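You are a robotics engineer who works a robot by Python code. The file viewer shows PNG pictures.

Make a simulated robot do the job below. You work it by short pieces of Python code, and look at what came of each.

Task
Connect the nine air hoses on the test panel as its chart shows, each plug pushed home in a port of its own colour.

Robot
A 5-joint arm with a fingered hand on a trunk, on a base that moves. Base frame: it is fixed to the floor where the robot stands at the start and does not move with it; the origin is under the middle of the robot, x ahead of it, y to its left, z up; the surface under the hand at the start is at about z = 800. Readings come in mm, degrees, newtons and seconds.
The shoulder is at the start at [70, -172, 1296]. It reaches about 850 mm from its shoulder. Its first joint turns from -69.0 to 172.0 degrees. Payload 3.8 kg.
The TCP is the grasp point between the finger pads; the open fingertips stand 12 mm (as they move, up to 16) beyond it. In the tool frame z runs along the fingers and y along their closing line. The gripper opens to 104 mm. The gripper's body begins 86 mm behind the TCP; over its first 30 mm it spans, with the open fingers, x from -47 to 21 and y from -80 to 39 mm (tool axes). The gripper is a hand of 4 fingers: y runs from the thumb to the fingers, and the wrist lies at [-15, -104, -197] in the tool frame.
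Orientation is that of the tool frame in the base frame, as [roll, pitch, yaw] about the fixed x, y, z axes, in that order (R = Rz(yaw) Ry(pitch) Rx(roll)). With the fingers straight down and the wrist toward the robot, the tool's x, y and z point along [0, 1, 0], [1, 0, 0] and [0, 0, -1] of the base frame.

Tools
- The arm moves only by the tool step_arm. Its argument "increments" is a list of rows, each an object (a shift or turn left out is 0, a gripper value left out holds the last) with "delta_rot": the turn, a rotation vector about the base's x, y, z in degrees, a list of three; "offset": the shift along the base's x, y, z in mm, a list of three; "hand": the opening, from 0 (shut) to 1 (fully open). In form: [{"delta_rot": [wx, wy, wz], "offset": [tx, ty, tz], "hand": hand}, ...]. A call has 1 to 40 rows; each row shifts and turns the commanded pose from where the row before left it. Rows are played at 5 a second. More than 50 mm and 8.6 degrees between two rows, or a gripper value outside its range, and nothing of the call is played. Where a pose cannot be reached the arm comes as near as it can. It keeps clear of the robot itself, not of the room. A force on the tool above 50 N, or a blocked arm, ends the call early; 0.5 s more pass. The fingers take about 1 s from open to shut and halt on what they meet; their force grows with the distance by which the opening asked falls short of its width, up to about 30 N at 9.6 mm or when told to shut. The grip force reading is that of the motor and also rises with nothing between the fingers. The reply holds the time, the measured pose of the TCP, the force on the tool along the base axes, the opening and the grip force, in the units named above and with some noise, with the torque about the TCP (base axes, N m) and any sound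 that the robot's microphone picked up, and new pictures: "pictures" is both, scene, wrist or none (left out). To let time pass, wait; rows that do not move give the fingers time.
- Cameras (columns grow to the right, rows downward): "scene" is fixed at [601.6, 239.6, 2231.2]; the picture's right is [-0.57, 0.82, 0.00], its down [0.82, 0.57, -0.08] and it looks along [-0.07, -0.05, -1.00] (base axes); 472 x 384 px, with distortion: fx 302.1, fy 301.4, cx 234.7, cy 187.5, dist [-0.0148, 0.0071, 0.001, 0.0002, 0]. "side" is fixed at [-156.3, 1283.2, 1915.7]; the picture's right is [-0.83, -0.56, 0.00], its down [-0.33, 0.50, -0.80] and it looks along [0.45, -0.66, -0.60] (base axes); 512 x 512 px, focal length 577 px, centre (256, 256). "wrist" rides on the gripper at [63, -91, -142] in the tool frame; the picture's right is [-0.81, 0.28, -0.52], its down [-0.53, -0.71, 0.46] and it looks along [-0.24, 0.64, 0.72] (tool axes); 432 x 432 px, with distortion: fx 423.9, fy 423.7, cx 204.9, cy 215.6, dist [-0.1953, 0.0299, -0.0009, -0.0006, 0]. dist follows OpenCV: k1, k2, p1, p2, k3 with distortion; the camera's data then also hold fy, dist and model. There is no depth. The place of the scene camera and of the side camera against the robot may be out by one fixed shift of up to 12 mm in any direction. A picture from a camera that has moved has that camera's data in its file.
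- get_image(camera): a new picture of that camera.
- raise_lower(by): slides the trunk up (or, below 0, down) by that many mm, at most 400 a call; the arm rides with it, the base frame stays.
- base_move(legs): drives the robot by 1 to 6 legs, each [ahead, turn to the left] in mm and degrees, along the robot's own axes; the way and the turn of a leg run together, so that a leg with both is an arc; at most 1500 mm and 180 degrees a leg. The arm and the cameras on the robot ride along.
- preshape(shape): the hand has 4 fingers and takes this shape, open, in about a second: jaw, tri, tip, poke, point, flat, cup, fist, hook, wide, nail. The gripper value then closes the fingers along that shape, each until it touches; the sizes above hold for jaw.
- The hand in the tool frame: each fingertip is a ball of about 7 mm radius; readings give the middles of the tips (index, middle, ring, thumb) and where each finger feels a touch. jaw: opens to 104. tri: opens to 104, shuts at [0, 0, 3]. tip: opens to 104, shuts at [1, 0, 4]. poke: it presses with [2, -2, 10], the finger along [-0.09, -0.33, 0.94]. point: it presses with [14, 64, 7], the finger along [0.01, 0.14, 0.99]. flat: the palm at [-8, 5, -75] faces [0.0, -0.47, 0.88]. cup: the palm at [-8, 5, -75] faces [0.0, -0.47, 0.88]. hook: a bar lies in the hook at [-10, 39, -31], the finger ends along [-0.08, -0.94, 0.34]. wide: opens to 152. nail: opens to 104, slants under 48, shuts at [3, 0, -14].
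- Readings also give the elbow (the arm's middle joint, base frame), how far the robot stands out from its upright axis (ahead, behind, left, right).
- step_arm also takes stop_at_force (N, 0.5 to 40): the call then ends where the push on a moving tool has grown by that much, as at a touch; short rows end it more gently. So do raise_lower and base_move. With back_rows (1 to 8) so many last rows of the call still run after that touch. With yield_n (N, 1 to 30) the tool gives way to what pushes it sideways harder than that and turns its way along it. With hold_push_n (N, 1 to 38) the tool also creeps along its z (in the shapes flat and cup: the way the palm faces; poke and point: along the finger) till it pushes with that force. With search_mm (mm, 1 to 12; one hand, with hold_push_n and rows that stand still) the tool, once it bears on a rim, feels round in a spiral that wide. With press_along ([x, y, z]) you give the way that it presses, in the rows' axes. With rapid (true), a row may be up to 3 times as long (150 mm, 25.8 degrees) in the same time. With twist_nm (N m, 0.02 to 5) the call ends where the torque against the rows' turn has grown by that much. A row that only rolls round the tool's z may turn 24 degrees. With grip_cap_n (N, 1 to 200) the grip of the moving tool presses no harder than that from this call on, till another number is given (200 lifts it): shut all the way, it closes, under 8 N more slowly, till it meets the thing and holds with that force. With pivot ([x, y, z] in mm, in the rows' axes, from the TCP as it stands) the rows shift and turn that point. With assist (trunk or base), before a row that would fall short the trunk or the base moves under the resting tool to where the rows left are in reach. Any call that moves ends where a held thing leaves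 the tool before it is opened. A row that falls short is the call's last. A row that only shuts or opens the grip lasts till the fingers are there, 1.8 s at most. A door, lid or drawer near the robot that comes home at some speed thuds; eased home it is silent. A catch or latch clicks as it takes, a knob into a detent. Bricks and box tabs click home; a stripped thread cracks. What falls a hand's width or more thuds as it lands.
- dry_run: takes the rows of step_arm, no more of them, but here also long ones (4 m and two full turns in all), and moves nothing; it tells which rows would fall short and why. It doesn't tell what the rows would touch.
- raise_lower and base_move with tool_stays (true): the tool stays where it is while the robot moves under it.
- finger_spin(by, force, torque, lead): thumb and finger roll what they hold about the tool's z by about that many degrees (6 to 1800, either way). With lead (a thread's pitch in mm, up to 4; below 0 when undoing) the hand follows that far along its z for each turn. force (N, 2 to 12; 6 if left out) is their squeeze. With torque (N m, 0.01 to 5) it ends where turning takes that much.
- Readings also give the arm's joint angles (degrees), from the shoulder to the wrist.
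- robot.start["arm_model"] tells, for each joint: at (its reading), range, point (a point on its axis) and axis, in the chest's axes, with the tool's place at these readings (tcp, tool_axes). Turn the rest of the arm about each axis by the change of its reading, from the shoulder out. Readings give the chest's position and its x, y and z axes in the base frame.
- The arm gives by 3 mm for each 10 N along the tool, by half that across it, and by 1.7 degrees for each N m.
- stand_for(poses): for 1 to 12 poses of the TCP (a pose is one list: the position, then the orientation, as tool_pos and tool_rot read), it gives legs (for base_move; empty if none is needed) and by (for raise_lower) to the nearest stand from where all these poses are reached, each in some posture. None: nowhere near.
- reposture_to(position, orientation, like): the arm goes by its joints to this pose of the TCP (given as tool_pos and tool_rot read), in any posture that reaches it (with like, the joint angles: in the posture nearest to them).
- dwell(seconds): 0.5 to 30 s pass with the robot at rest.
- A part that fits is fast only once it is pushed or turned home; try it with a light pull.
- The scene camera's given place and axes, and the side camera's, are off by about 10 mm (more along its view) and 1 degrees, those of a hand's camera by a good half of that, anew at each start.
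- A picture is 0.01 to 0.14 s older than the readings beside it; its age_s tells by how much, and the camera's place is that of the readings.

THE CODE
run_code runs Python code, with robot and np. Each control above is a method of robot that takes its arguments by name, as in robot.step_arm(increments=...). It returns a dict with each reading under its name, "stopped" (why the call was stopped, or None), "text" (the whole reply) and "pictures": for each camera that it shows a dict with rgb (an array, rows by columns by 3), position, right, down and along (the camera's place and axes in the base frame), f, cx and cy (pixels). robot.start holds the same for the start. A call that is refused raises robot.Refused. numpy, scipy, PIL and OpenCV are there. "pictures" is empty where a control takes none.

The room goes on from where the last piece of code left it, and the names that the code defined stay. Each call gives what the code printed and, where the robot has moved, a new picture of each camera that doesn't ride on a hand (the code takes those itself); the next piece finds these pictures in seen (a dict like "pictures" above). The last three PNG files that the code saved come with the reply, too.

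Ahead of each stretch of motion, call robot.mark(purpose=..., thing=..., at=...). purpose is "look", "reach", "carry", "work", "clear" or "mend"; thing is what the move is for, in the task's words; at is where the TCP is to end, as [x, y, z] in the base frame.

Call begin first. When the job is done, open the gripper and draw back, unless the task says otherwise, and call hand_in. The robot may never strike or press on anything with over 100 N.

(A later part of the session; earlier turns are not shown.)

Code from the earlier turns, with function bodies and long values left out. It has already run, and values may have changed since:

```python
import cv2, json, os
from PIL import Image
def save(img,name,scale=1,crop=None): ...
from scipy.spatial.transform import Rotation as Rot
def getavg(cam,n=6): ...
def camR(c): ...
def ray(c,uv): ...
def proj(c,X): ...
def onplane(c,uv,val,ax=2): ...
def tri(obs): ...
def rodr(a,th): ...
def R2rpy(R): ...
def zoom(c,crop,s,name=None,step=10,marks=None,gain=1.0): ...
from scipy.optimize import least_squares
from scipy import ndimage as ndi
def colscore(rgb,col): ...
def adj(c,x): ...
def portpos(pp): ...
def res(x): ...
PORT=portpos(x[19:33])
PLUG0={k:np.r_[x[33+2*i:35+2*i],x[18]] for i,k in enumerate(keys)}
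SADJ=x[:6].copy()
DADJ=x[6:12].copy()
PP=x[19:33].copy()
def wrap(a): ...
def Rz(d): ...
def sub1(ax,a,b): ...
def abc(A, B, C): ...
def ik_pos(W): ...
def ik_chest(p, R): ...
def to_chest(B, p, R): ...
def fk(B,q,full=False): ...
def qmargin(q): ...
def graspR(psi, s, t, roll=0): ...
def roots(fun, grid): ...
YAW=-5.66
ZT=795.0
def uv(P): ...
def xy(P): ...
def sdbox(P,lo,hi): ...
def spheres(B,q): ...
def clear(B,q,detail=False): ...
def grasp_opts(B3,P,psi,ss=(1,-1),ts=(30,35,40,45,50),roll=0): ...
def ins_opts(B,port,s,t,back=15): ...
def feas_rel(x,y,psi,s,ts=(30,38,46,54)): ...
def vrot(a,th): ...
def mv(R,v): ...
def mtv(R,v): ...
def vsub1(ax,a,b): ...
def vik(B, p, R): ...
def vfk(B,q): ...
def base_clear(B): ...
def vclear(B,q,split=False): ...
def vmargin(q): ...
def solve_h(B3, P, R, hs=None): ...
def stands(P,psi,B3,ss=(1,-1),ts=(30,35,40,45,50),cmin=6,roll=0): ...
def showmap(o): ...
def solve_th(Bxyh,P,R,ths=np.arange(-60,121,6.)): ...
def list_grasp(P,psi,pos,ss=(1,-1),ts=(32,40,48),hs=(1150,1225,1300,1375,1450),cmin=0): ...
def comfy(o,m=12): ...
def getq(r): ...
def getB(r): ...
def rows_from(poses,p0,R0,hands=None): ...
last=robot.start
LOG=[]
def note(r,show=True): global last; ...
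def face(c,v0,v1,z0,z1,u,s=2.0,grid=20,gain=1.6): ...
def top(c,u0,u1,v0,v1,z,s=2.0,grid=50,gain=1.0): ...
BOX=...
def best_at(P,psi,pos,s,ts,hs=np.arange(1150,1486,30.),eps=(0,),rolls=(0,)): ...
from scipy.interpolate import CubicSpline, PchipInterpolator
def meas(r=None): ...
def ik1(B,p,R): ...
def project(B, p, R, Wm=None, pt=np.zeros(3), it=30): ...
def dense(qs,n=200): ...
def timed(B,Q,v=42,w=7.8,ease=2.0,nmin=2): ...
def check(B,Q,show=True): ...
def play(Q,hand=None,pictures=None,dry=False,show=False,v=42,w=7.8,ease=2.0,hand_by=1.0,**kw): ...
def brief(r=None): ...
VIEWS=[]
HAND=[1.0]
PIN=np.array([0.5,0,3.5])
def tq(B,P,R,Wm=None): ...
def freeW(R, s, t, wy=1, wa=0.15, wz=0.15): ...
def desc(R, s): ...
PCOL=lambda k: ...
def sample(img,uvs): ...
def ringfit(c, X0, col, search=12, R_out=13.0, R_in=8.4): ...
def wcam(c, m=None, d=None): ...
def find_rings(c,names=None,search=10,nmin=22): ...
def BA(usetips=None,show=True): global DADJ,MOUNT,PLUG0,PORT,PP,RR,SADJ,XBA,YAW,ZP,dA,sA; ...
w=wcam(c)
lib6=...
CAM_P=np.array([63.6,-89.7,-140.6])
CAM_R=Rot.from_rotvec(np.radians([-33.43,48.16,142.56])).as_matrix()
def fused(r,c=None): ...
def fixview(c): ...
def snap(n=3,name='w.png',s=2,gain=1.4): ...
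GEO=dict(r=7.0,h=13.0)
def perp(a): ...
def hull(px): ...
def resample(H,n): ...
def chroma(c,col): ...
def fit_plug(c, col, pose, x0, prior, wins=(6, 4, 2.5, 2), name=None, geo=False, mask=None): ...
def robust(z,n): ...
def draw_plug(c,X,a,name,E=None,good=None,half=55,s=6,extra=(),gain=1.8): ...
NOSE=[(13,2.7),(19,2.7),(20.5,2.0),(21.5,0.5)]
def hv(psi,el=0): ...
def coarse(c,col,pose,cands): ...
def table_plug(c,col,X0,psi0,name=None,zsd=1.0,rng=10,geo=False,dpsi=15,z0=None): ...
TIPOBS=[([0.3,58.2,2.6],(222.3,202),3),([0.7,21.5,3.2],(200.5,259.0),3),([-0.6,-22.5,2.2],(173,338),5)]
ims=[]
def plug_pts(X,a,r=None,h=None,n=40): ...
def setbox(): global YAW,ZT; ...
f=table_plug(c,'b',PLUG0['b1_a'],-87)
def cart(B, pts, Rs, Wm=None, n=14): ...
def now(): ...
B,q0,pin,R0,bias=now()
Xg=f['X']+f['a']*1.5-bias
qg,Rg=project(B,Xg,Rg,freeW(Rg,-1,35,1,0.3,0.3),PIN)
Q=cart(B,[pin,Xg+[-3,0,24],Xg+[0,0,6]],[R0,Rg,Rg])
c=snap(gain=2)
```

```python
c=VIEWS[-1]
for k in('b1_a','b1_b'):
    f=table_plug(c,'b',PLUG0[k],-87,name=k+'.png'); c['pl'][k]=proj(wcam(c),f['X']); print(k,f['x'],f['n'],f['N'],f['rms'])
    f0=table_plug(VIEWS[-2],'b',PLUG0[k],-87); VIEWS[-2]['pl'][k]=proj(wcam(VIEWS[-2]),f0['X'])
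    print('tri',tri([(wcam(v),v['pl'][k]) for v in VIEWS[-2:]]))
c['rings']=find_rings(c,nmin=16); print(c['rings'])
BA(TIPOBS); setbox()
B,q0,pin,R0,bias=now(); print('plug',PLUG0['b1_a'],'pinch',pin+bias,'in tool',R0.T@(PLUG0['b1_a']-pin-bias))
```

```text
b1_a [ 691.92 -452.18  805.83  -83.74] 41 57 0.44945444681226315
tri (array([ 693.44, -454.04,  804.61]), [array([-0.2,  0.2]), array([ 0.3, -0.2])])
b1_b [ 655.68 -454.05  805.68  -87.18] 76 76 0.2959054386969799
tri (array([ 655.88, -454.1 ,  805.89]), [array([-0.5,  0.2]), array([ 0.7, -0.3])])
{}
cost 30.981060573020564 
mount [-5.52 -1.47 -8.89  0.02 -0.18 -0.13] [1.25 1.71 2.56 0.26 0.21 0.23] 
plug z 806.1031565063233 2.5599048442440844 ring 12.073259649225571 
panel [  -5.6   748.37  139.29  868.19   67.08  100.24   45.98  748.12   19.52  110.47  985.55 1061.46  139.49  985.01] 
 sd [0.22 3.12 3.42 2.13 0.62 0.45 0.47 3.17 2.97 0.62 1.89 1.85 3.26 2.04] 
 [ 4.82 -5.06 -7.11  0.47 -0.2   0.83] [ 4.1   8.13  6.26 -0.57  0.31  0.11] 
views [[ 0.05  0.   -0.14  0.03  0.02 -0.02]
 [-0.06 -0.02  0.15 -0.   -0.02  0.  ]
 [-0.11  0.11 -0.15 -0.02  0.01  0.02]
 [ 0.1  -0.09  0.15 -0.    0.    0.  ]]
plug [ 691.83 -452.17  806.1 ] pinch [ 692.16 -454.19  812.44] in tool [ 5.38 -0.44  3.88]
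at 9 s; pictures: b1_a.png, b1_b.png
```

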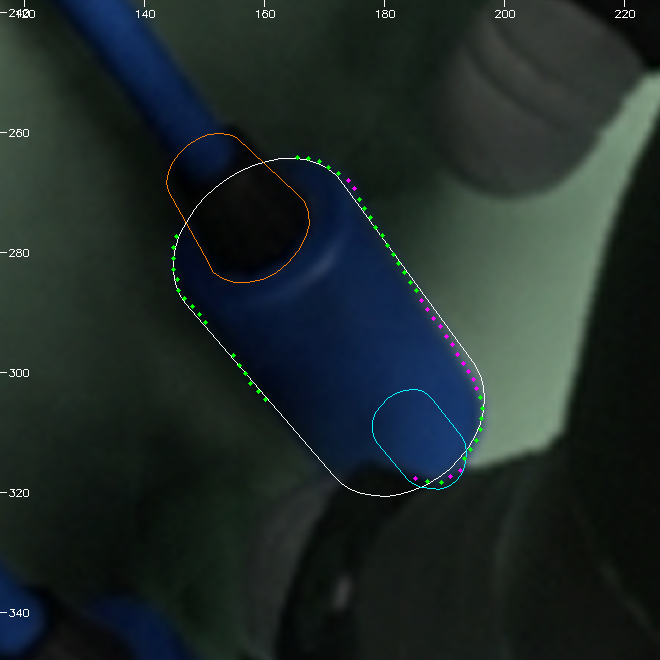

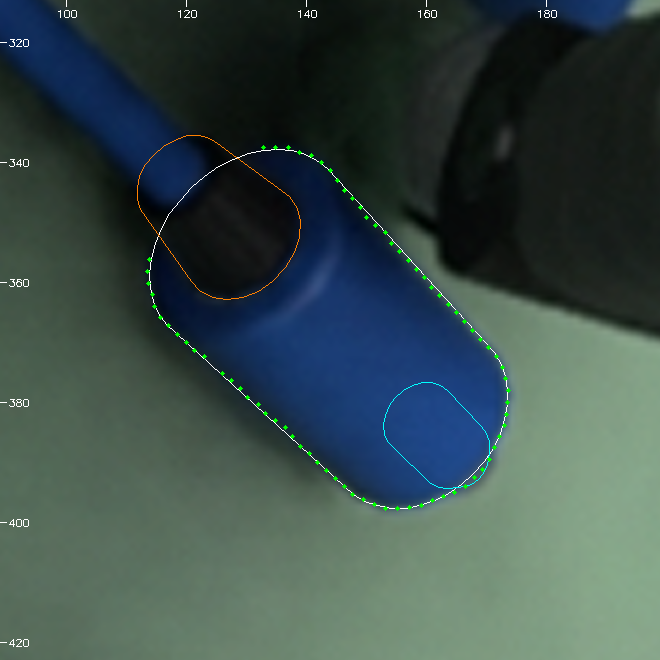

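```python
rows=[{'offset':[0,0,-2]}]*2+[{'offset':[0,0,-1]}]*7
r=note(robot.step_arm(increments=rows,stop_at_force=2.5)); brief()
B,q0,pin,R0,bias=now(); print('pinch',pin+bias)
```

```text
time_s: 10.4
tool_pos: [691.4, -451.6, 812.2]
tool_rot: [178.0, 36.2, 91.3]
ft_force: [-0.6, -0.1, -0.2]
ft_torque: [-0.02, 0.05, 0.02]
gripper_width: 29.7
grasp_force: 0.0
shape: tip
fingertips: [[1.2, 21.2, 3.9], [-9.1, -3.9, -47.3], [-24.5, -6.4, -55.3], [-0.8, -21.6, 3.4]]
touch: [-, -, -, [2.6, -25.7, 11.8]]
joint angles: [-1.6, 44.2, 0.0, 76.7, 0.0, -45.2, 14.0]
elbow: [302.1, -355.8, 1051.3]
joints allow a turn about the tool's z of: [0.0, 0.0]
trunk travel left (down, up): [-749.0, 191.0]
robot x, y, heading: [106.7, 11.2, 14.9]
stands out: [496.0, 272.0, 309.0, 620.0]
chest position: [109.4, 11.7, 1296.2]
chest axes: [[0.9666, 0.2564, 0.0001], [-0.2564, 0.9666, 0.0], [-0.0001, 0.0, 1.0]]
stopped in row 5: the force on the tool changed by as much as was asked; the commanded pose now lies on the row's line, as far along as the tool got
t 10.4 tcp uv [ 732.1 -382.   812.2] B [ 109.4   11.7   14.9 1296.2] q [ -1.6  44.2  76.7 -45.2  14. ] F uv [-0.6 -0.2 -0.2] w 29.7 gf 0.0 bias [-0.8  0.2 -0.4] [ 0.1  0.1 -0. ] stopped stopped in row 5: the force on the tool changed by as much as was asked; the commanded pose now lies on the row's line, as far along as the tool got
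pinch [ 691.83 -453.33  809.21]
at 10 s; pictures: scene, side
```

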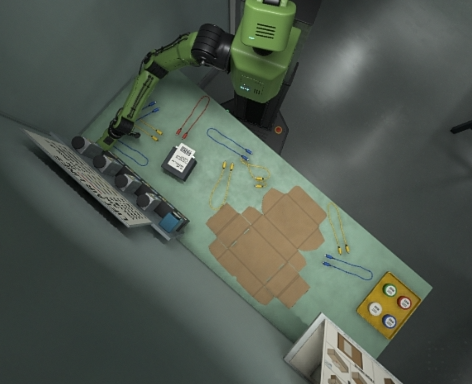

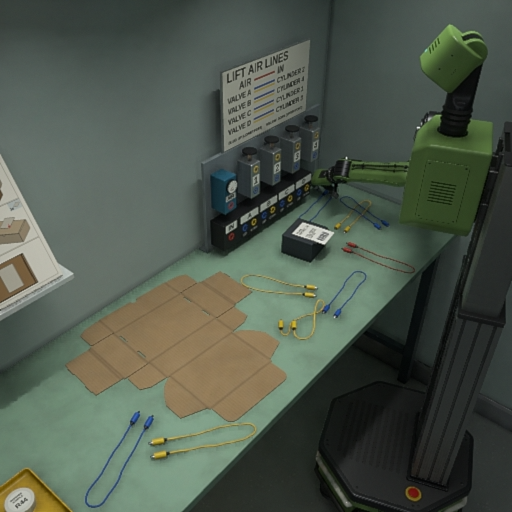

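```python
r=note(robot.step_arm(increments=[{'hand':0.0}])); HAND[0]=0; brief()
c=snap(4,gain=2.2)
```

```text
time_s: 12.2
tool_pos: [690.8, -451.2, 813.0]
tool_rot: [177.8, 36.2, 91.2]
ft_force: [-0.3, 0.1, 0.6]
mean force: [-0.16, -0.23, 1.51]
ft_torque: [0.0, -0.01, -0.02]
gripper_width: 8.5
grasp_force: 13.1
shape: tip
fingertips: [[0.3, 9.4, 4.1], [-8.5, -4.1, -51.3], [-25.3, -7.0, -59.9], [-1.0, -12.4, 3.5]]
touch: [[1.6, 5.7, 4.5], -, -, [0.3, -7.7, 3.8]]
joint angles: [-1.7, 44.3, 0.0, 76.7, 0.0, -45.1, 14.2]
elbow: [305.2, -355.3, 1052.3]
joints allow a turn about the tool's z of: [0.0, 0.0]
trunk travel left (down, up): [-749.0, 191.0]
robot x, y, heading: [106.7, 11.2, 14.9]
stands out: [494.0, 272.0, 309.0, 619.0]
chest position: [109.5, 11.7, 1296.2]
chest axes: [[0.9666, 0.2565, 0.0], [-0.2565, 0.9666, 0.0001], [0.0, -0.0001, 1.0]]
t 12.2 tcp uv [ 731.5 -381.7  813. ] B [ 109.5   11.7   14.9 1296.2] q [ -1.7  44.3  76.7 -45.1  14.2] F uv [-0.3  0.1  0.6] w 8.5 gf 13.1 bias [-1.3  1.2  0.3] [0. 0. 0.] stopped None
at 12 s; pictures: scene, side, w.png
```

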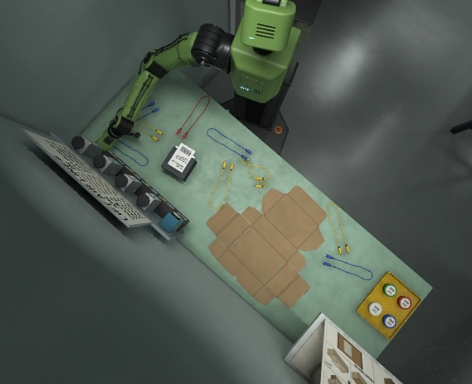

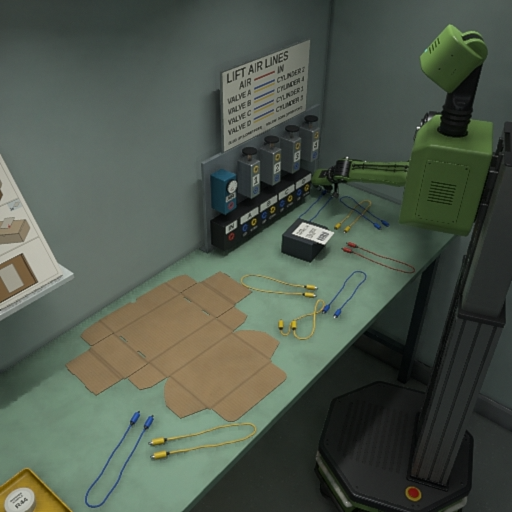

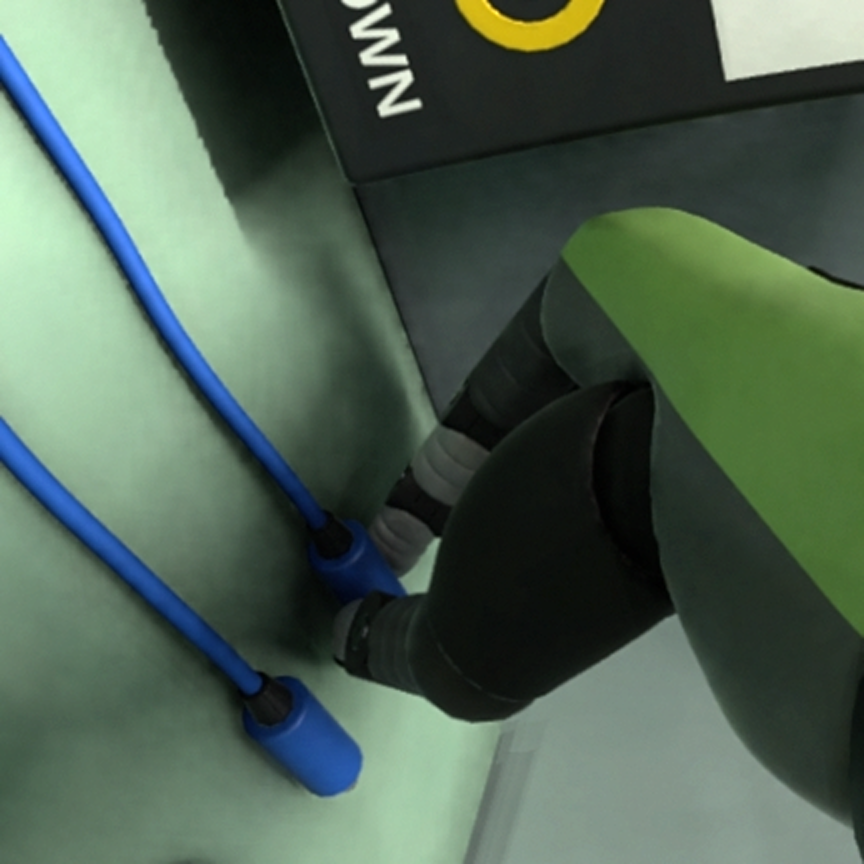

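```python
lib7=r'''
def tool_cam(c):
    w=wcam(c); R=c['R']; w['position']=R.T@(w['position']-c['p'])
    for k in('right','down','along'): w[k]=R.T@w[k]
    return w
def axT(s,t,e=0):
    t,e=np.radians([t,e]); return np.array([s*np.cos(t)*np.cos(e),np.sin(e),np.sin(t)*np.cos(e)])
def align(a,b):
    v=np.cross(a,b); n=np.linalg.norm(v); return np.eye(3) if n<1e-9 else rodr(v/n,np.arctan2(n,a@b))
def insR(H,roll):
    R=graspR(YAW,H['s'],H['t'],roll); return align(R@H['a'],hv(YAW))@R
def ins_solve(B,H,tip,hint=None,rng=130):
    # nose tip of the held plug at tip, axis along the panel normal; the roll about it is what the arm allows
    T=H['X']+H['a']*21.3; ro=np.arange(-rng,rng+1,4.) if hint is None else hint+np.arange(-24,25,3.)
    def f(ro):
        R=np.array([insR(H,r) for r in ro]); return vik(np.tile(B,(len(ro),1)),tip-R@T,R)
    q,e=f(ro); out=[]
    for i in np.nonzero(e[:-1]*e[1:]<0)[0]:
        r=ro[i]+(ro[i+1]-ro[i])*e[i]/(e[i]-e[i+1]); qq,ee=f([r])
        if abs(ee[0])<0.3 and vmargin(qq)[0]>1: out.append((r,qq[0]))
    out.sort(key=lambda o:abs(o[0]-(hint or 0))); return out
def setH(s,X,a):
    a=a/np.linalg.norm(a); return dict(s=s,X=np.array(X,float),a=a,t=np.degrees(np.arctan2(a[2],s*a[0])),e=np.degrees(np.arcsin(a[1])))
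def gap(port,g,dv=0,dz=0): return PORT[port]+xy([-g,dv,dz])
'''
exec(lib7)
c=VIEWS[-1]; p,R=c['p'],c['R']; H=setH(-1,[1.8,-1,3.5],R.T@hv(-87)); print(H, R.T@(PLUG0['b1_a']-p))
B,q0,pin,R0,bias=now()
(ro,qi),=ins_solve(B,H,gap('Db',52)); print(ro,qi,clear(B,qi,True))
q1=tq(B,pin+xy([-8,0,18]),R0); q2=tq(B,pin+xy([-55,10,55]),R0)
Q=dense([q0,q1,q2,qi]); check(B,Q)
if check(B,Q,False)[0]>6:
    play(Q,v=30); brief(); print(last.get('touch'),last['fingertips']); c=snap(4,gain=2)
```

```text
{'s': -1, 'X': array([ 1.8, -1. ,  3.5]), 'a': array([-0.81,  0.01,  0.59]), 't': np.float64(36.260850221933275), 'e': np.float64(0.4727600168385968)} [3.88 0.38 5.85]
-61.38628986656263 [  0.02  27.19 106.46 -86.01 -92.71] {'table_hand': 43, 'printer_hand': 37}
path: hand clr 9 (at 0.01) arm 41 tcp 14 joint margin 29; tcp uv [[733, -383, 813], [722, -383, 834], [700, -382, 854], [679, -374, 866], [670, -369, 870], [655, -362, 868], [643, -345, 864], [646, -305, 862]] [ 675. -225.  869.]
t 16.2 tcp uv [ 675.9 -224.   867.6] B [ 109.7   11.6   14.9 1296.2] q [ -0.1  27.1 106.5 -85.7 -93.2] F uv [-0.1 -0.4  0.9] w 8.3 gf 13.9 bias [ 0.8 -0.4 -1.1] [0.1 0.  0. ] stopped None
[[1.9, 5.7, 4.4], None, None, [0.5, -7.5, 3.9]] [[0.3, 9.4, 4.1], [-8.4, -2.9, -58.9], [-25.9, -4.0, -65.6], [0.1, -11.9, 3.6]]
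at 16 s; pictures: scene, side, w.png
```

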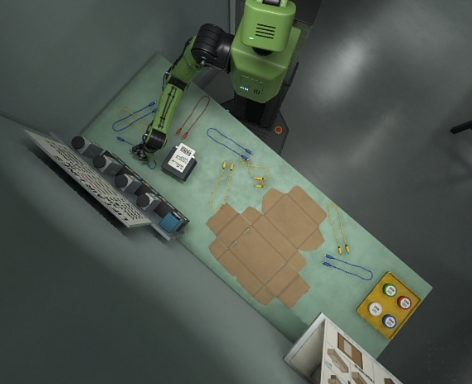

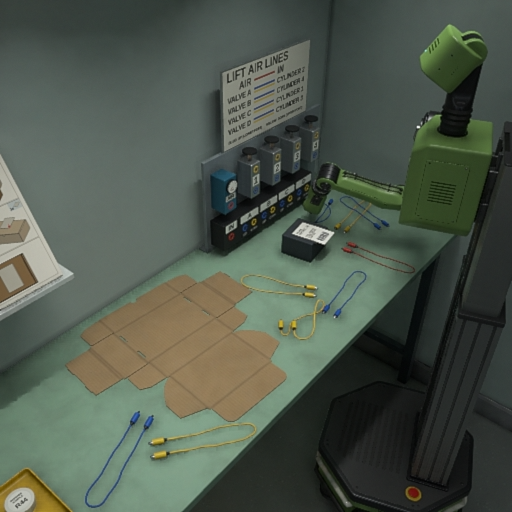

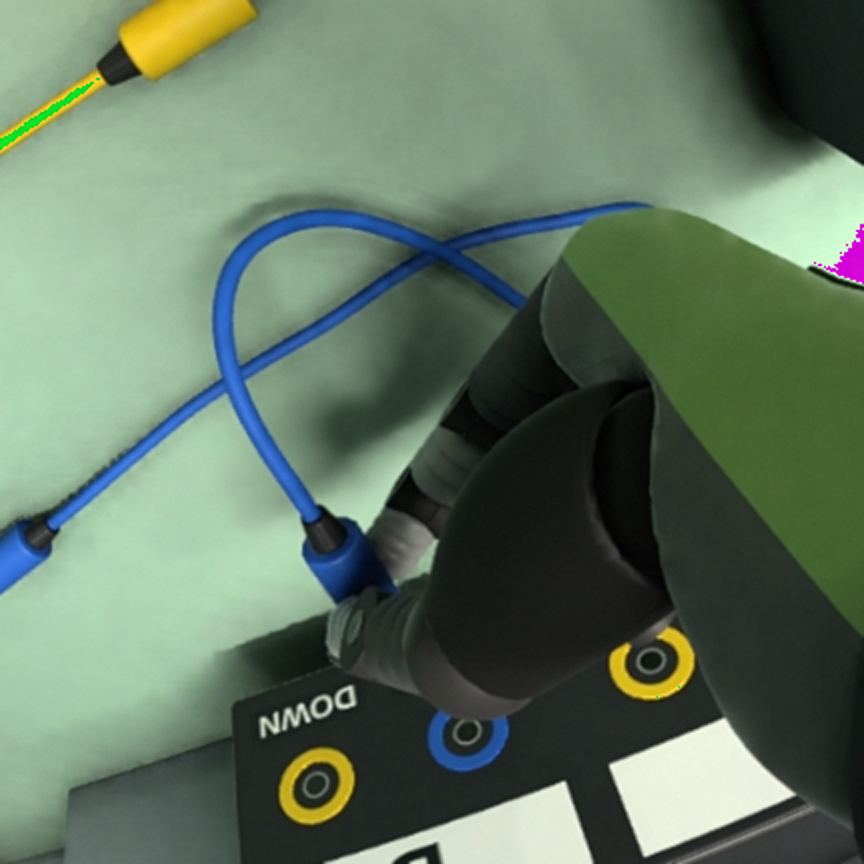

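```python
c=VIEWS[-1]; c['rings']=find_rings(c); print({k:(uv(f['X']).round(1).tolist(),round(f['rad'],2),f['n']) for k,f in c['rings'].items()},uv(PORT['Db']))
BA(TIPOBS); setbox()
def hand_plug(c,col,H,name='h.png',sx=2.5,sy=0.6,st=5,se=3):
    w=tool_cam(c); s=H['s']; pose=lambda x:(np.array(x[:3]),axT(s,x[3],x[4])); x0=np.r_[H['X'],H['t'],H['e']]
    f=fit_plug(w,col,pose,x0,lambda x:(x-x0)/[sx,sy,sx,st,se],name=name); return f
for v,n in ((VIEWS[-2],'h0.png'),(VIEWS[-1],'h1.png')):
    f=hand_plug(v,'b',H,n); print(f['x'],f['sd'],f['n'],f['N'],f['rms'])
```

```text
{'Cy': ([748.4, -171.7, 865.7], np.float64(11.78), 36), 'Db': ([748.4, -226.3, 865.4], np.float64(11.87), 32), 'Dy': ([748.4, -272.9, 865.2], np.float64(11.92), 48)} [ 748.37 -228.5   868.19]
cost 33.204108597424806 
mount [ -4.71  -2.98 -10.32   0.22  -0.13  -0.19] [0.98 1.32 2.29 0.21 0.19 0.22] 
plug z 806.7065126105346 2.517669945004024 ring 11.958114879841636 
panel [  -5.61  745.17  140.02  868.62   66.92  100.04   45.94  744.95   20.47  110.2   985.91 1061.78  140.14  985.45] 
 sd [0.21 2.27 3.05 2.09 0.6  0.43 0.4  2.36 2.6  0.56 1.9  1.85 2.94 2.03] 
 [ 4.3  -5.55 -9.07  0.51 -0.11  0.84] [ 2.25  6.31  6.33 -0.55  0.34  0.13] 
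views [[ 0.09 -0.07 -0.11  0.02  0.01 -0.04]
 [-0.07  0.16  0.02  0.01 -0.    0.03]
 [-0.03  0.19 -0.14 -0.03  0.01  0.02]
 [-0.07 -0.12  0.05 -0.    0.    0.  ]
 [ 0.06 -0.15  0.19 -0.01 -0.01  0.  ]]
[ 5.41 -0.7   3.2  35.64 -0.16] [0.3  0.55 0.83 1.67 1.56] 38 38 0.24170073852974888
[ 0.21 -0.9   8.34 36.81  0.43] [0.47 0.54 0.91 2.45 2.48] 27 31 0.5029173775912054
at 16 s; pictures: h0.png, h1.png
```

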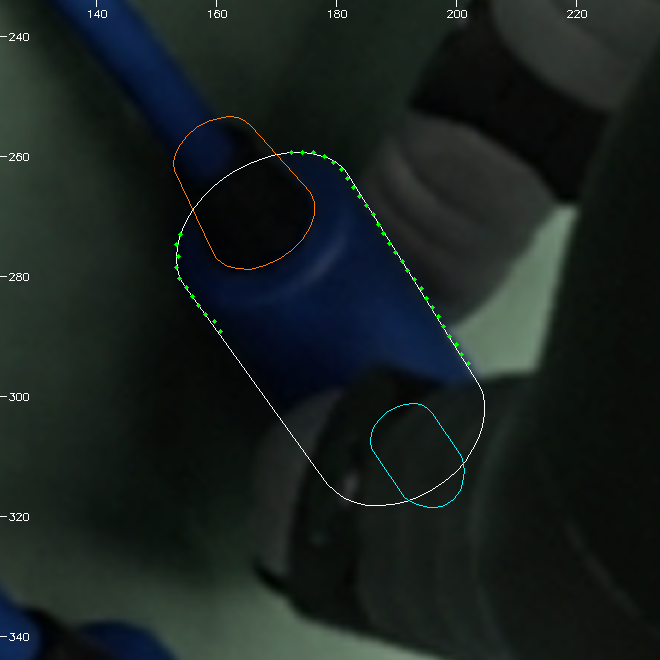

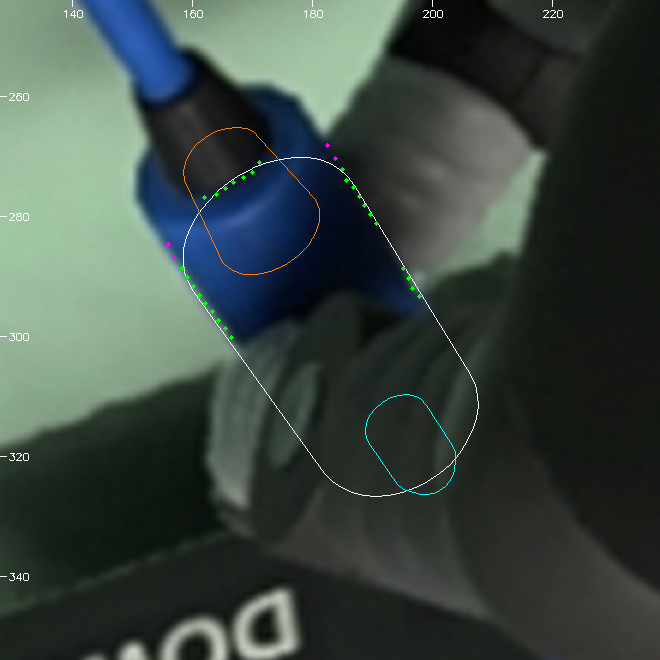

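```python
lib8=r'''
THUMB=np.array([(160,301),(178,290),(212,283),(222,250),(300,190),(432,190),(432,432),(230,370),(158,335)],np.float32)
GEO.update(b0=4.0,b1=2.75,bl=8.0)
def circ(X,a,r,n=40):
    e1,e2=perp(a); an=np.linspace(0,2*np.pi,n,endpoint=False); return X+r*(np.cos(an)[:,None]*e1+np.sin(an)[:,None]*e2)
def boot_pts(X,a,n=40): return np.vstack([circ(X-a*GEO['h'],a,GEO['b0'],n),circ(X-a*(GEO['h']+GEO['bl']),a,GEO['b1'],n)])
def nose_pts(X,a,n=24): return np.vstack([circ(X+a*d,a,r,n) for d,r in NOSE])
def inpoly(H,P,m=0): 
    H=H.astype(np.float32); return np.array([cv2.pointPolygonTest(H,(float(p[0]),float(p[1])),True)>-m for p in P])
def region_search(c,col,pose,cands,mask=None):
    sc=np.clip(chroma(c,col),0,0.45)-0.22
    if mask is not None: m=np.zeros(sc.shape,np.uint8); cv2.fillPoly(m,[mask.astype(np.int32)],1); sc=np.where(m>0,np.maximum(sc,0),sc)
    vs=[]
    for x in cands:
        X,a=pose(x); P=proj(c,np.vstack([plug_pts(X,a,n=10),boot_pts(X,a,10)])); Hb=hull(P[:40]); Ho=hull(P[40:]); lo=np.floor(P.min(0)).astype(int); hi=np.ceil(P.max(0)).astype(int)+1
        if lo.min()<0 or hi.max()>432: vs.append(-1e9); continue
        m=np.zeros((hi[1]-lo[1],hi[0]-lo[0]),np.uint8); cv2.fillConvexPoly(m,np.round((Ho-lo)*8).astype(np.int32),2,shift=3); cv2.fillConvexPoly(m,np.round((Hb-lo)*8).astype(np.int32),1,shift=3)
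        if a@(X-c['position'])>0: cv2.fillConvexPoly(m,np.round((Ho-lo)*8).astype(np.int32),2,shift=3)
        s=sc[lo[1]:hi[1],lo[0]:hi[0]]; vs.append(s[m==1].sum()-s[m==2].sum()-0.12*(m==2).sum())
    return np.array(cands[int(np.argmax(vs))],float)
def edges(c,sc,P,N,win,kind):
    tt=np.arange(-win-1.5,win+1.51,0.25); G=P[:,None]+N[:,None]*tt[None,:,None]; pr=sample(sc,G); rgb=np.stack([sample(c['rgb'][...,k].astype(float),G) for k in range(3)],-1); E=[];NN=[]
    for i in range(len(P)):
        if np.isnan(pr[i]).any(): continue
        wgt=np.exp(-0.5*(tt[6:-6]/(1.5*win))**2); L=np.log(rgb[i].max(1)+8)
        if kind=='body': d=pr[i,:-12]-pr[i,12:]; thr=0.2
        elif kind=='boot_on_body': d=pr[i,12:]-pr[i,:-12]; thr=0.2
        else: d=L[12:]-L[:-12]; thr=0.45
        j=np.argmax(d*wgt)
        if d[j]<thr: continue
        seg=rgb[i,j:j+13]; dv=seg[0]-seg[-1]
        if dv@dv<40: continue
        al=np.clip((seg-seg[-1])@dv/(dv@dv),0,1); E.append(P[i]+N[i]*(tt[j]+(al.sum()-0.5)*0.25)); NN.append(N[i])
    return np.array(E).reshape(-1,2),np.array(NN).reshape(-1,2)
def fit2(c,col,pose,x0,prior,mask=None,wins=(4,2.5,1.5,1.5),name=None):
    sc=chroma(c,col); x=np.array(x0,float)
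    for win in wins:
        X,a=pose(x); Hb=hull(proj(c,plug_pts(X,a))); Ho=hull(proj(c,boot_pts(X,a))); Hn=hull(proj(c,nose_pts(X,a))); rear=a@(X-c['position'])>0
        Hh=hull(proj(c,np.vstack([circ(X-a*21,a,2.3),circ(X-a*34,a,4.5)])))
        free=lambda P:~inpoly(mask,P,1) if mask is not None else np.ones(len(P),bool)
        P,N=resample(Hb,100); k=free(P)&~inpoly(Ho,P,2)&~inpoly(Hh,P,1)
        if not rear: k&=~inpoly(Hn,P,1.5)
        E1,N1=edges(c,sc,P[k],N[k],win,'body')
        P,N=resample(Ho,50); k=free(P)&~inpoly(Hh,P,1.5); ins=inpoly(Hb,P,-2); out=~inpoly(Hb,P,2)
        E2,N2=edges(c,sc,P[k&ins&rear],N[k&ins&rear],win,'boot_on_body'); E3,N3=edges(c,sc,P[k&out],N[k&out],win,'dark'); E2=np.vstack([E2,E3]); N2=np.vstack([N2,N3])
        n=len(E1)+len(E2)
        if n<10: return None
        def rs(x):
            X,a=pose(x); return np.r_[((proj(c,plug_pts(X,a))@N1.T).max(0)-(E1*N1).sum(1))/0.6,((proj(c,boot_pts(X,a))@N2.T).max(0)-(E2*N2).sum(1))/0.8,prior(x)]
        f=least_squares(rs,x,loss=lambda z:robust(z,n)); x=f.x
    e=f.fun[:n]*0.65; good=np.abs(e)<1.0; sd=np.sqrt(np.diag(np.linalg.pinv(f.jac.T@f.jac))); E=np.vstack([E1,E2]); X,a=pose(x)
    im=draw_plug(c,X,a,name,E,good)
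    return dict(x=x,sd=sd,n=int(good.sum()),N=n,rms=float(np.sqrt((e[good]**2).mean())),X=X,a=a,im=im)
def hand_plug(c,col,H,name='h.png',sx=4,sy=0.5,st=8,se=4,dts=(-8,0,8)):
    w=tool_cam(c); s=H['s']; pose=lambda x:(np.array(x[:3]),axT(s,x[3],x[4])); x0=np.r_[H['X'][0],PY,H['X'][2],H['t'],H['e']]; g=np.arange(-6,6.1,1.2)
    xs=region_search(w,col,pose,[x0+[i,0,j,k,0] for i in g for j in g for k in dts],THUMB)
    f=fit2(w,col,pose,xs,lambda x:(x-x0)/[sx,sy,sx,st,se],THUMB,name=name); print('in hand',f['x'],'sd',f['sd'],f['n'],f['N'],round(f['rms'],2)); return setH(s,f['X'],f['a'])
def table_plug(c,col,X0,psi0,name=None,zsd=1.0,rng=10,dpsi=15,z0=None,mask=None,esd=3):
    w=wcam(c); z0=ZP if z0 is None else z0; pose=lambda x:(np.array(x[:3]),hv(x[3],x[4])); g=np.arange(-rng,rng+.1,2.5)
    x0=region_search(w,col,pose,[[X0[0]+i,X0[1]+j,z0,psi0+k,0] for i in g for j in g for k in np.arange(-dpsi,dpsi+1,10)],mask)
    f=fit2(w,col,pose,x0,lambda x:[(x[2]-z0)/zsd,x[4]/esd],mask,name=name); print('on bench',uv(f['X']),f['x'][3:],'sd',f['sd'],f['n'],f['N'],round(f['rms'],2)); return f
'''
exec(lib8); PY=-0.9
H0=hand_plug(VIEWS[-2],'b',H,'h0.png'); H1=hand_plug(VIEWS[-1],'b',H,'h1.png')
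f=table_plug(VIEWS[3],'b',PLUG0['b1_a'],-87,'a.png',rng=3)
```

```text
in hand [ 5.58 -0.69  3.1  35.93  0.98] sd [0.26 0.46 0.66 0.93 0.98] 65 65 0.21
in hand [ 6.16  0.12  5.14 33.85 -2.19] sd [0.26 0.46 0.71 1.04 0.93] 71 71 0.26
on bench [ 730.75 -381.65  805.76] [-86.59   1.14] sd [0.51 0.7  0.49 0.53 0.47] 99 104 0.38
at 16 s; pictures: h0.png, h1.png, a.png
```

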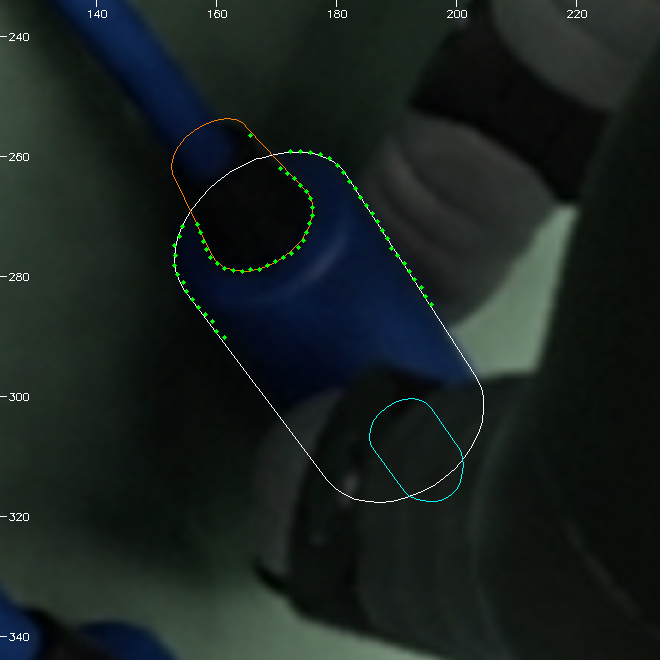

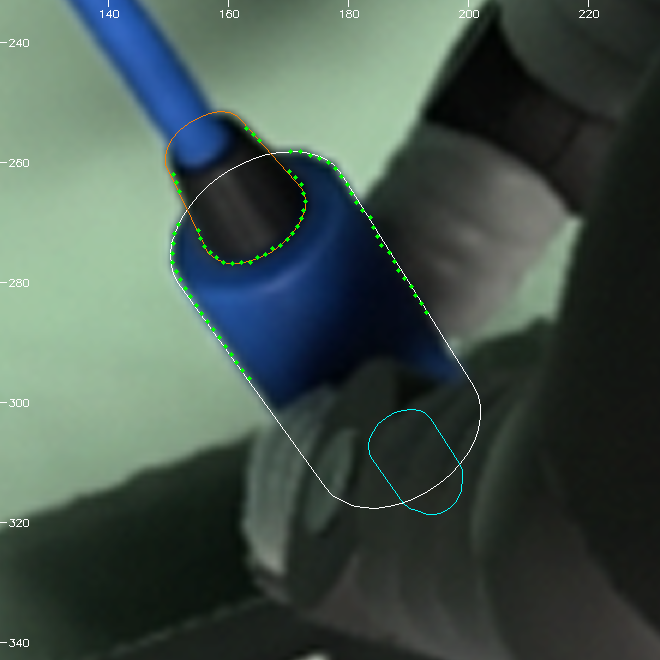

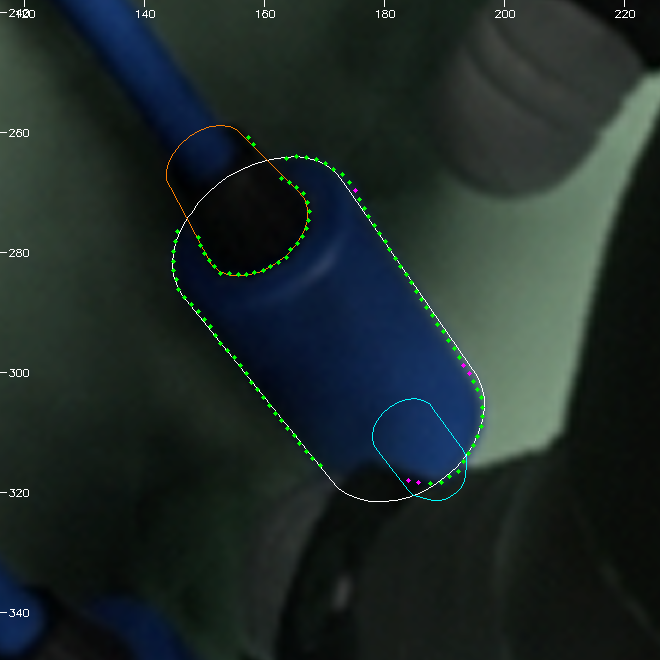

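```python
H=setH(-1,[6.3,-0.6,4.1],axT(-1,35,-0.5))
def tipnow(H):
    p,R=fused(last); return p+R@(H['X']+H['a']*21.3),R@H['a']
def report(port,H):
    T,a=tipnow(H); a=uv(a); print('nose-port uv',uv(T-PORT[port]).round(1),'axis off deg',np.degrees([a[1],a[2]]).round(1))
def ins_path(port,H,gaps,dv=0,dz=0):
    B,q0,pin,R0,bias=now(); qs=[q0]; ro=None
    for g in gaps:
        o=ins_solve(B,H,gap(port,g,dv,dz)-bias); o.sort(key=lambda o:np.abs(o[1]-q0).max()); qs.append(o[0][1])
    return dense(qs)
report('Db',H)
Q=ins_path('Db',H,[28,5]); check(getB(last),Q)
play(Q,v=16); brief(); report('Db',H); c=snap(4,gain=1.8); c['rings']=find_rings(c); print({k:(uv(f['X']-PORT[k]).round(1).tolist(),round(f['rad'],2),f['n']) for k,f in c['rings'].items()})
H1=hand_plug(c,'b',H,'h1.png'); report('Db',H1)
```

```text
nose-port uv [-50.8  -2.7  -3. ] axis off deg [1.2 1.5]
path: hand clr 14 (at 0.99) arm 74 tcp 24 joint margin 28; tcp uv [[675, -223, 869], [680, -223, 870], [685, -222, 871], [691, -221, 871], [696, -220, 872], [702, -220, 872], [708, -220, 873], [715, -220, 872]] [ 721. -220.  872.]
t 17.7 tcp uv [ 721.5 -221.6  872.4] B [ 109.5   11.4   14.9 1296.2] q [  9.6  25.4  96.  -85.9 -97. ] F uv [ 0.1 -0.7  0.6] w 8.3 gf 13.8 bias [ 0.2 -0.5  0.5] [ 0.   0.1 -0.1] stopped None
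nose-port uv [-5.3 -0.8  0.7] axis off deg [-0.2 -0.3]
{'Dy': ([-0.0, -0.1, 0.8], np.float64(11.84), 48)}
in hand [ 7.24 -0.95  3.4  35.59 -1.5 ] sd [0.26 0.45 0.67 0.96 1.02] 65 65 0.2
nose-port uv [-6.5 -1.4  1.3] axis off deg [-1.2  0.3]
at 18 s; pictures: scene, side, w.png, h1.png
```

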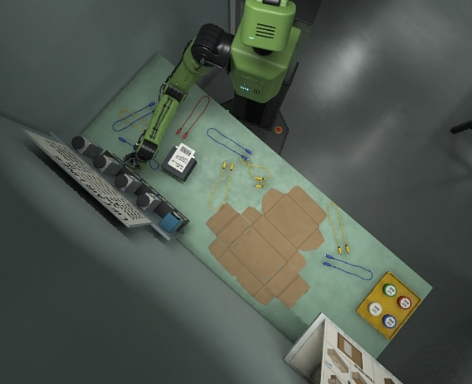

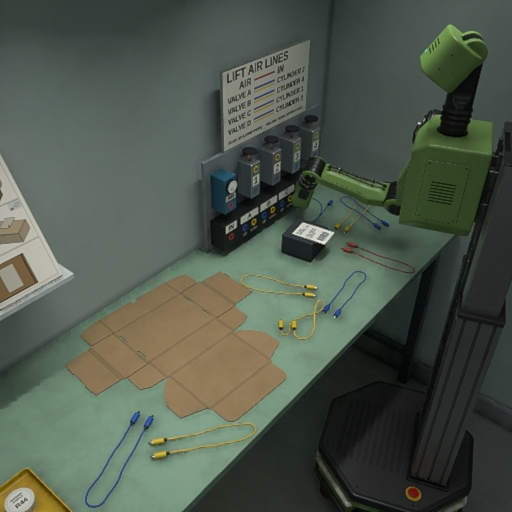

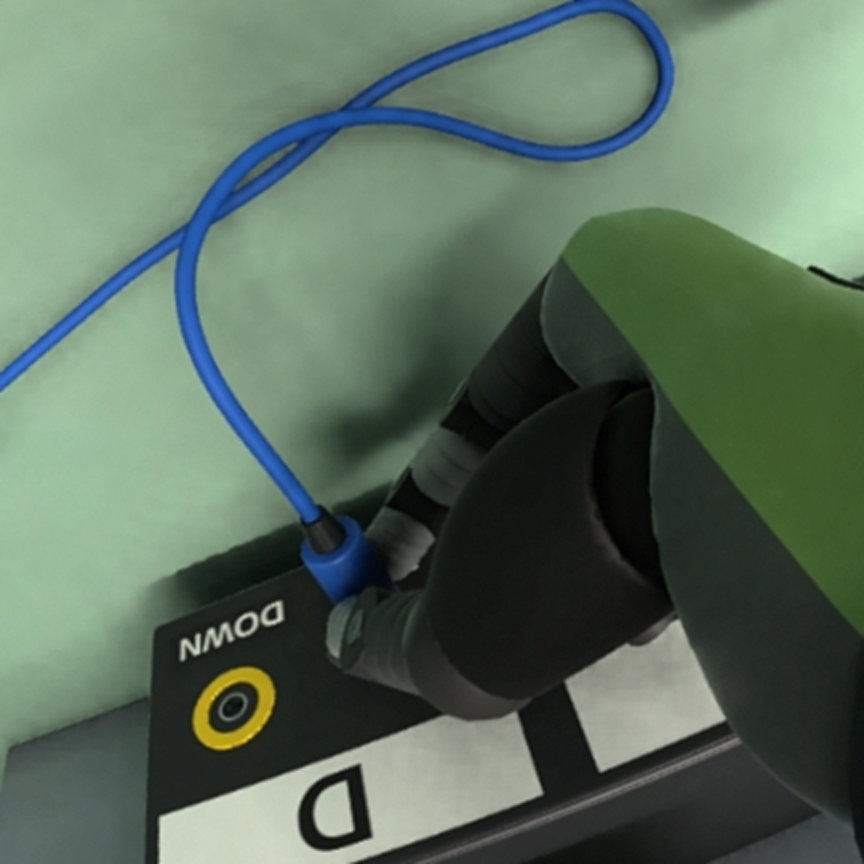

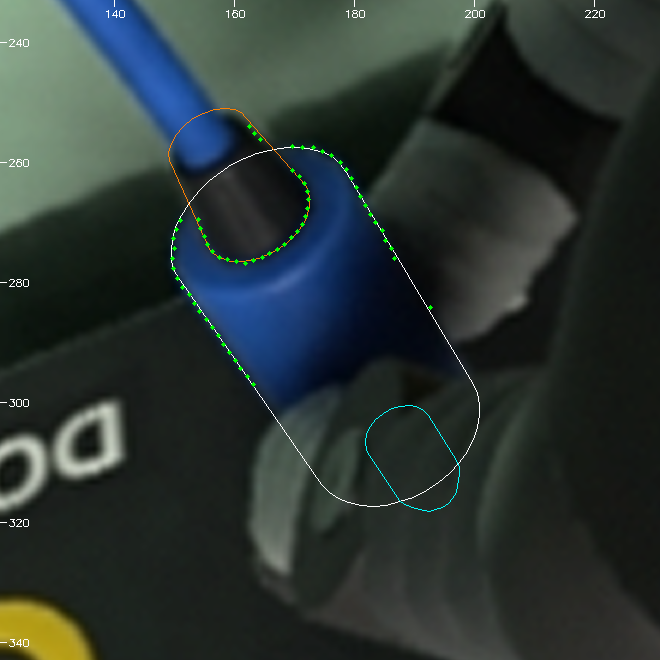

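```python
robot.mark(purpose='work',thing='blue air hose plug into valve D blue port',at=list((meas()[0]+xy([14,0,0])).round(0)))
H=H1
rows=[{'offset':list(xy([2.5,1.0,-0.3]))}]+[{'offset':list(xy([1.5,0,0]))}]*11
r=note(robot.step_arm(increments=rows,stop_at_force=7)); brief(); report('Db',H)
c=snap(4,gain=1.8); H1=hand_plug(c,'b',H,'h1.png'); report('Db',H1)
```

```text
time_s: 19.9
tool_pos: [707.8, -290.2, 871.1]
tool_rot: [-114.8, 15.4, -154.3]
ft_force: [-0.6, -0.2, 0.0]
ft_torque: [-0.02, 0.03, 0.02]
gripper_width: 0.2
grasp_force: 24.1
shape: tip
fingertips: [[2.1, 5.2, 3.9], [-7.6, -3.9, -46.6], [-25.0, -7.5, -56.1], [0.2, -7.5, 2.0]]
touch: [-, -, [-36.3, 24.1, -30.3], -]
joint angles: [11.6, 25.0, 0.0, 93.4, 0.0, -85.2, -97.9]
elbow: [346.1, -246.8, 1002.3]
joints allow a turn about the tool's z of: [0.0, 0.0]
trunk travel left (down, up): [-749.0, 191.0]
robot x, y, heading: [106.7, 11.2, 14.9]
stands out: [535.0, 272.0, 309.0, 464.0]
chest position: [109.7, 11.5, 1296.2]
chest axes: [[0.9666, 0.2565, -0.0001], [-0.2565, 0.9666, 0.0003], [0.0001, -0.0003, 1.0]]
stopped in row 9: the held thing left the tool; the commanded pose is now the measured one
t 19.9 tcp uv [ 732.8 -219.6  871.1] B [ 109.7   11.5   14.9 1296.2] q [ 11.6  25.   93.4 -85.2 -97.9] F uv [-0.6 -0.3  0. ] w 0.2 gf 24.1 bias [ 0.5 -0.2 -0.4] [-0.  -0.  -0.2] stopped stopped in row 9: the held thing left the tool; the commanded pose is now the measured one
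nose-port uv [4.7 0.4 0.2] axis off deg [-1.2  0.2]
Traceback (most recent call last):
  File "code32", line 6, in <module>
    c=snap(4,gain=1.8); H1=hand_plug(c,'b',H,'h1.png'); report('Db',H1)
                           ~~~~~~~~~^^^^^^^^^^^^^^^^^^
TypeError: 'NoneType' object is not subscriptable
at 20 s; pictures: scene, side, w.png
```

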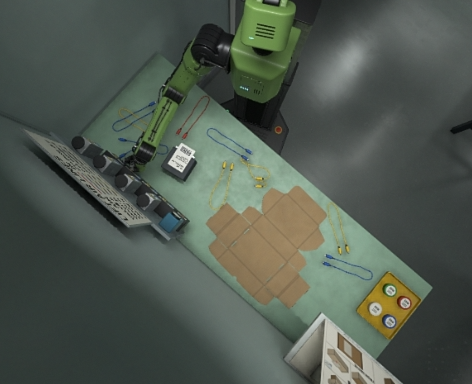

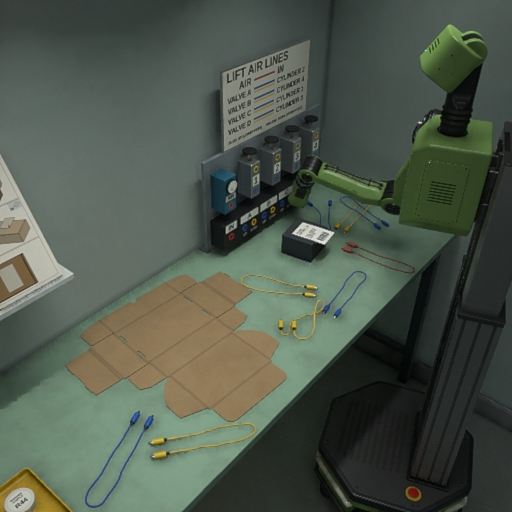

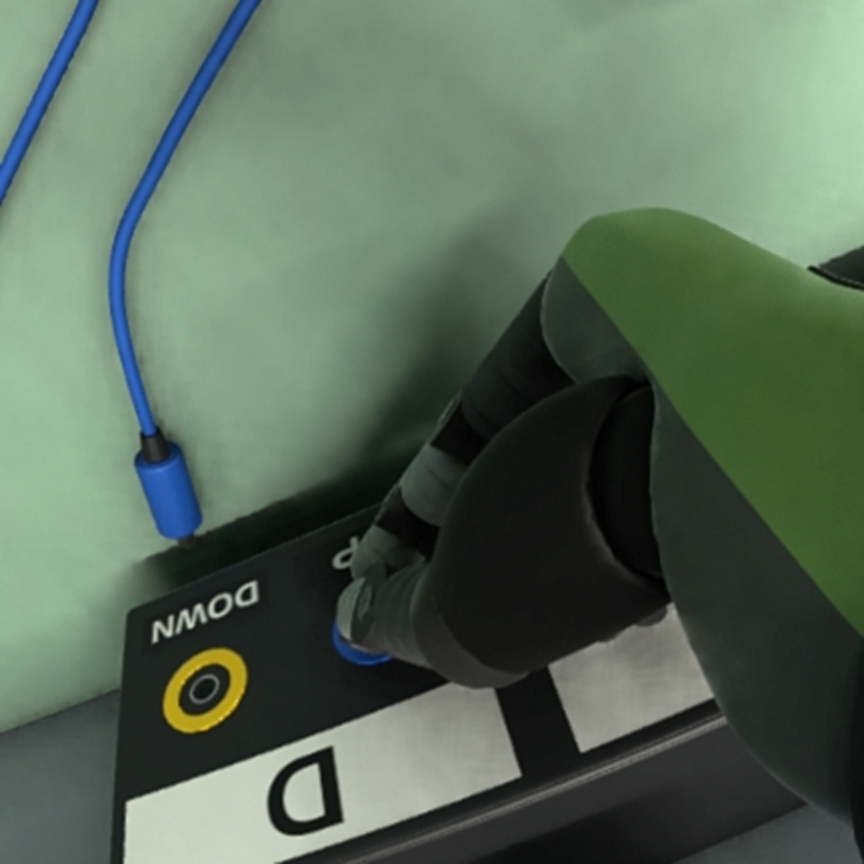

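```python
c=VIEWS[-1]; w=wcam(c); X0=onplane(w,(85,246),ZP); print(uv(X0))
fa=table_plug(c,'b',X0,-10,'h1.png',dpsi=30)
c['rings']=find_rings(c); print({k:(uv(f['X']-PORT[k]).round(1).tolist(),round(f['rad'],2),f['n']) for k,f in c['rings'].items()})
def overview(u0=380,u1=800,v0=-500,v1=-40,s=1.6,name='ov.png',n=5):
    global Sn,Dn
    Sn=adj(getavg('scene',n),SADJ); Dn=adj(getavg('side',n),DADJ)
    save(np.hstack([top(Sn,u0,u1,v0,v1,ZP,s,gain=1.2),top(Dn,u0,u1,v0,v1,ZP,s,gain=1.5)]),name)
overview()
zoom(c,(150,230,260,345),8,'a.png',gain=2.5)
```

```text
[ 731.43 -276.38  806.71]
on bench [ 730.94 -276.68  805.99] [-22.21   1.69] sd [0.55 0.45 0.82 0.27 0.8 ] 112 112 0.2
{'Dy': ([-0.0, -0.3, -0.0], np.float64(11.86), 48)}
at 20 s; pictures: h1.png, ov.png, a.png
```

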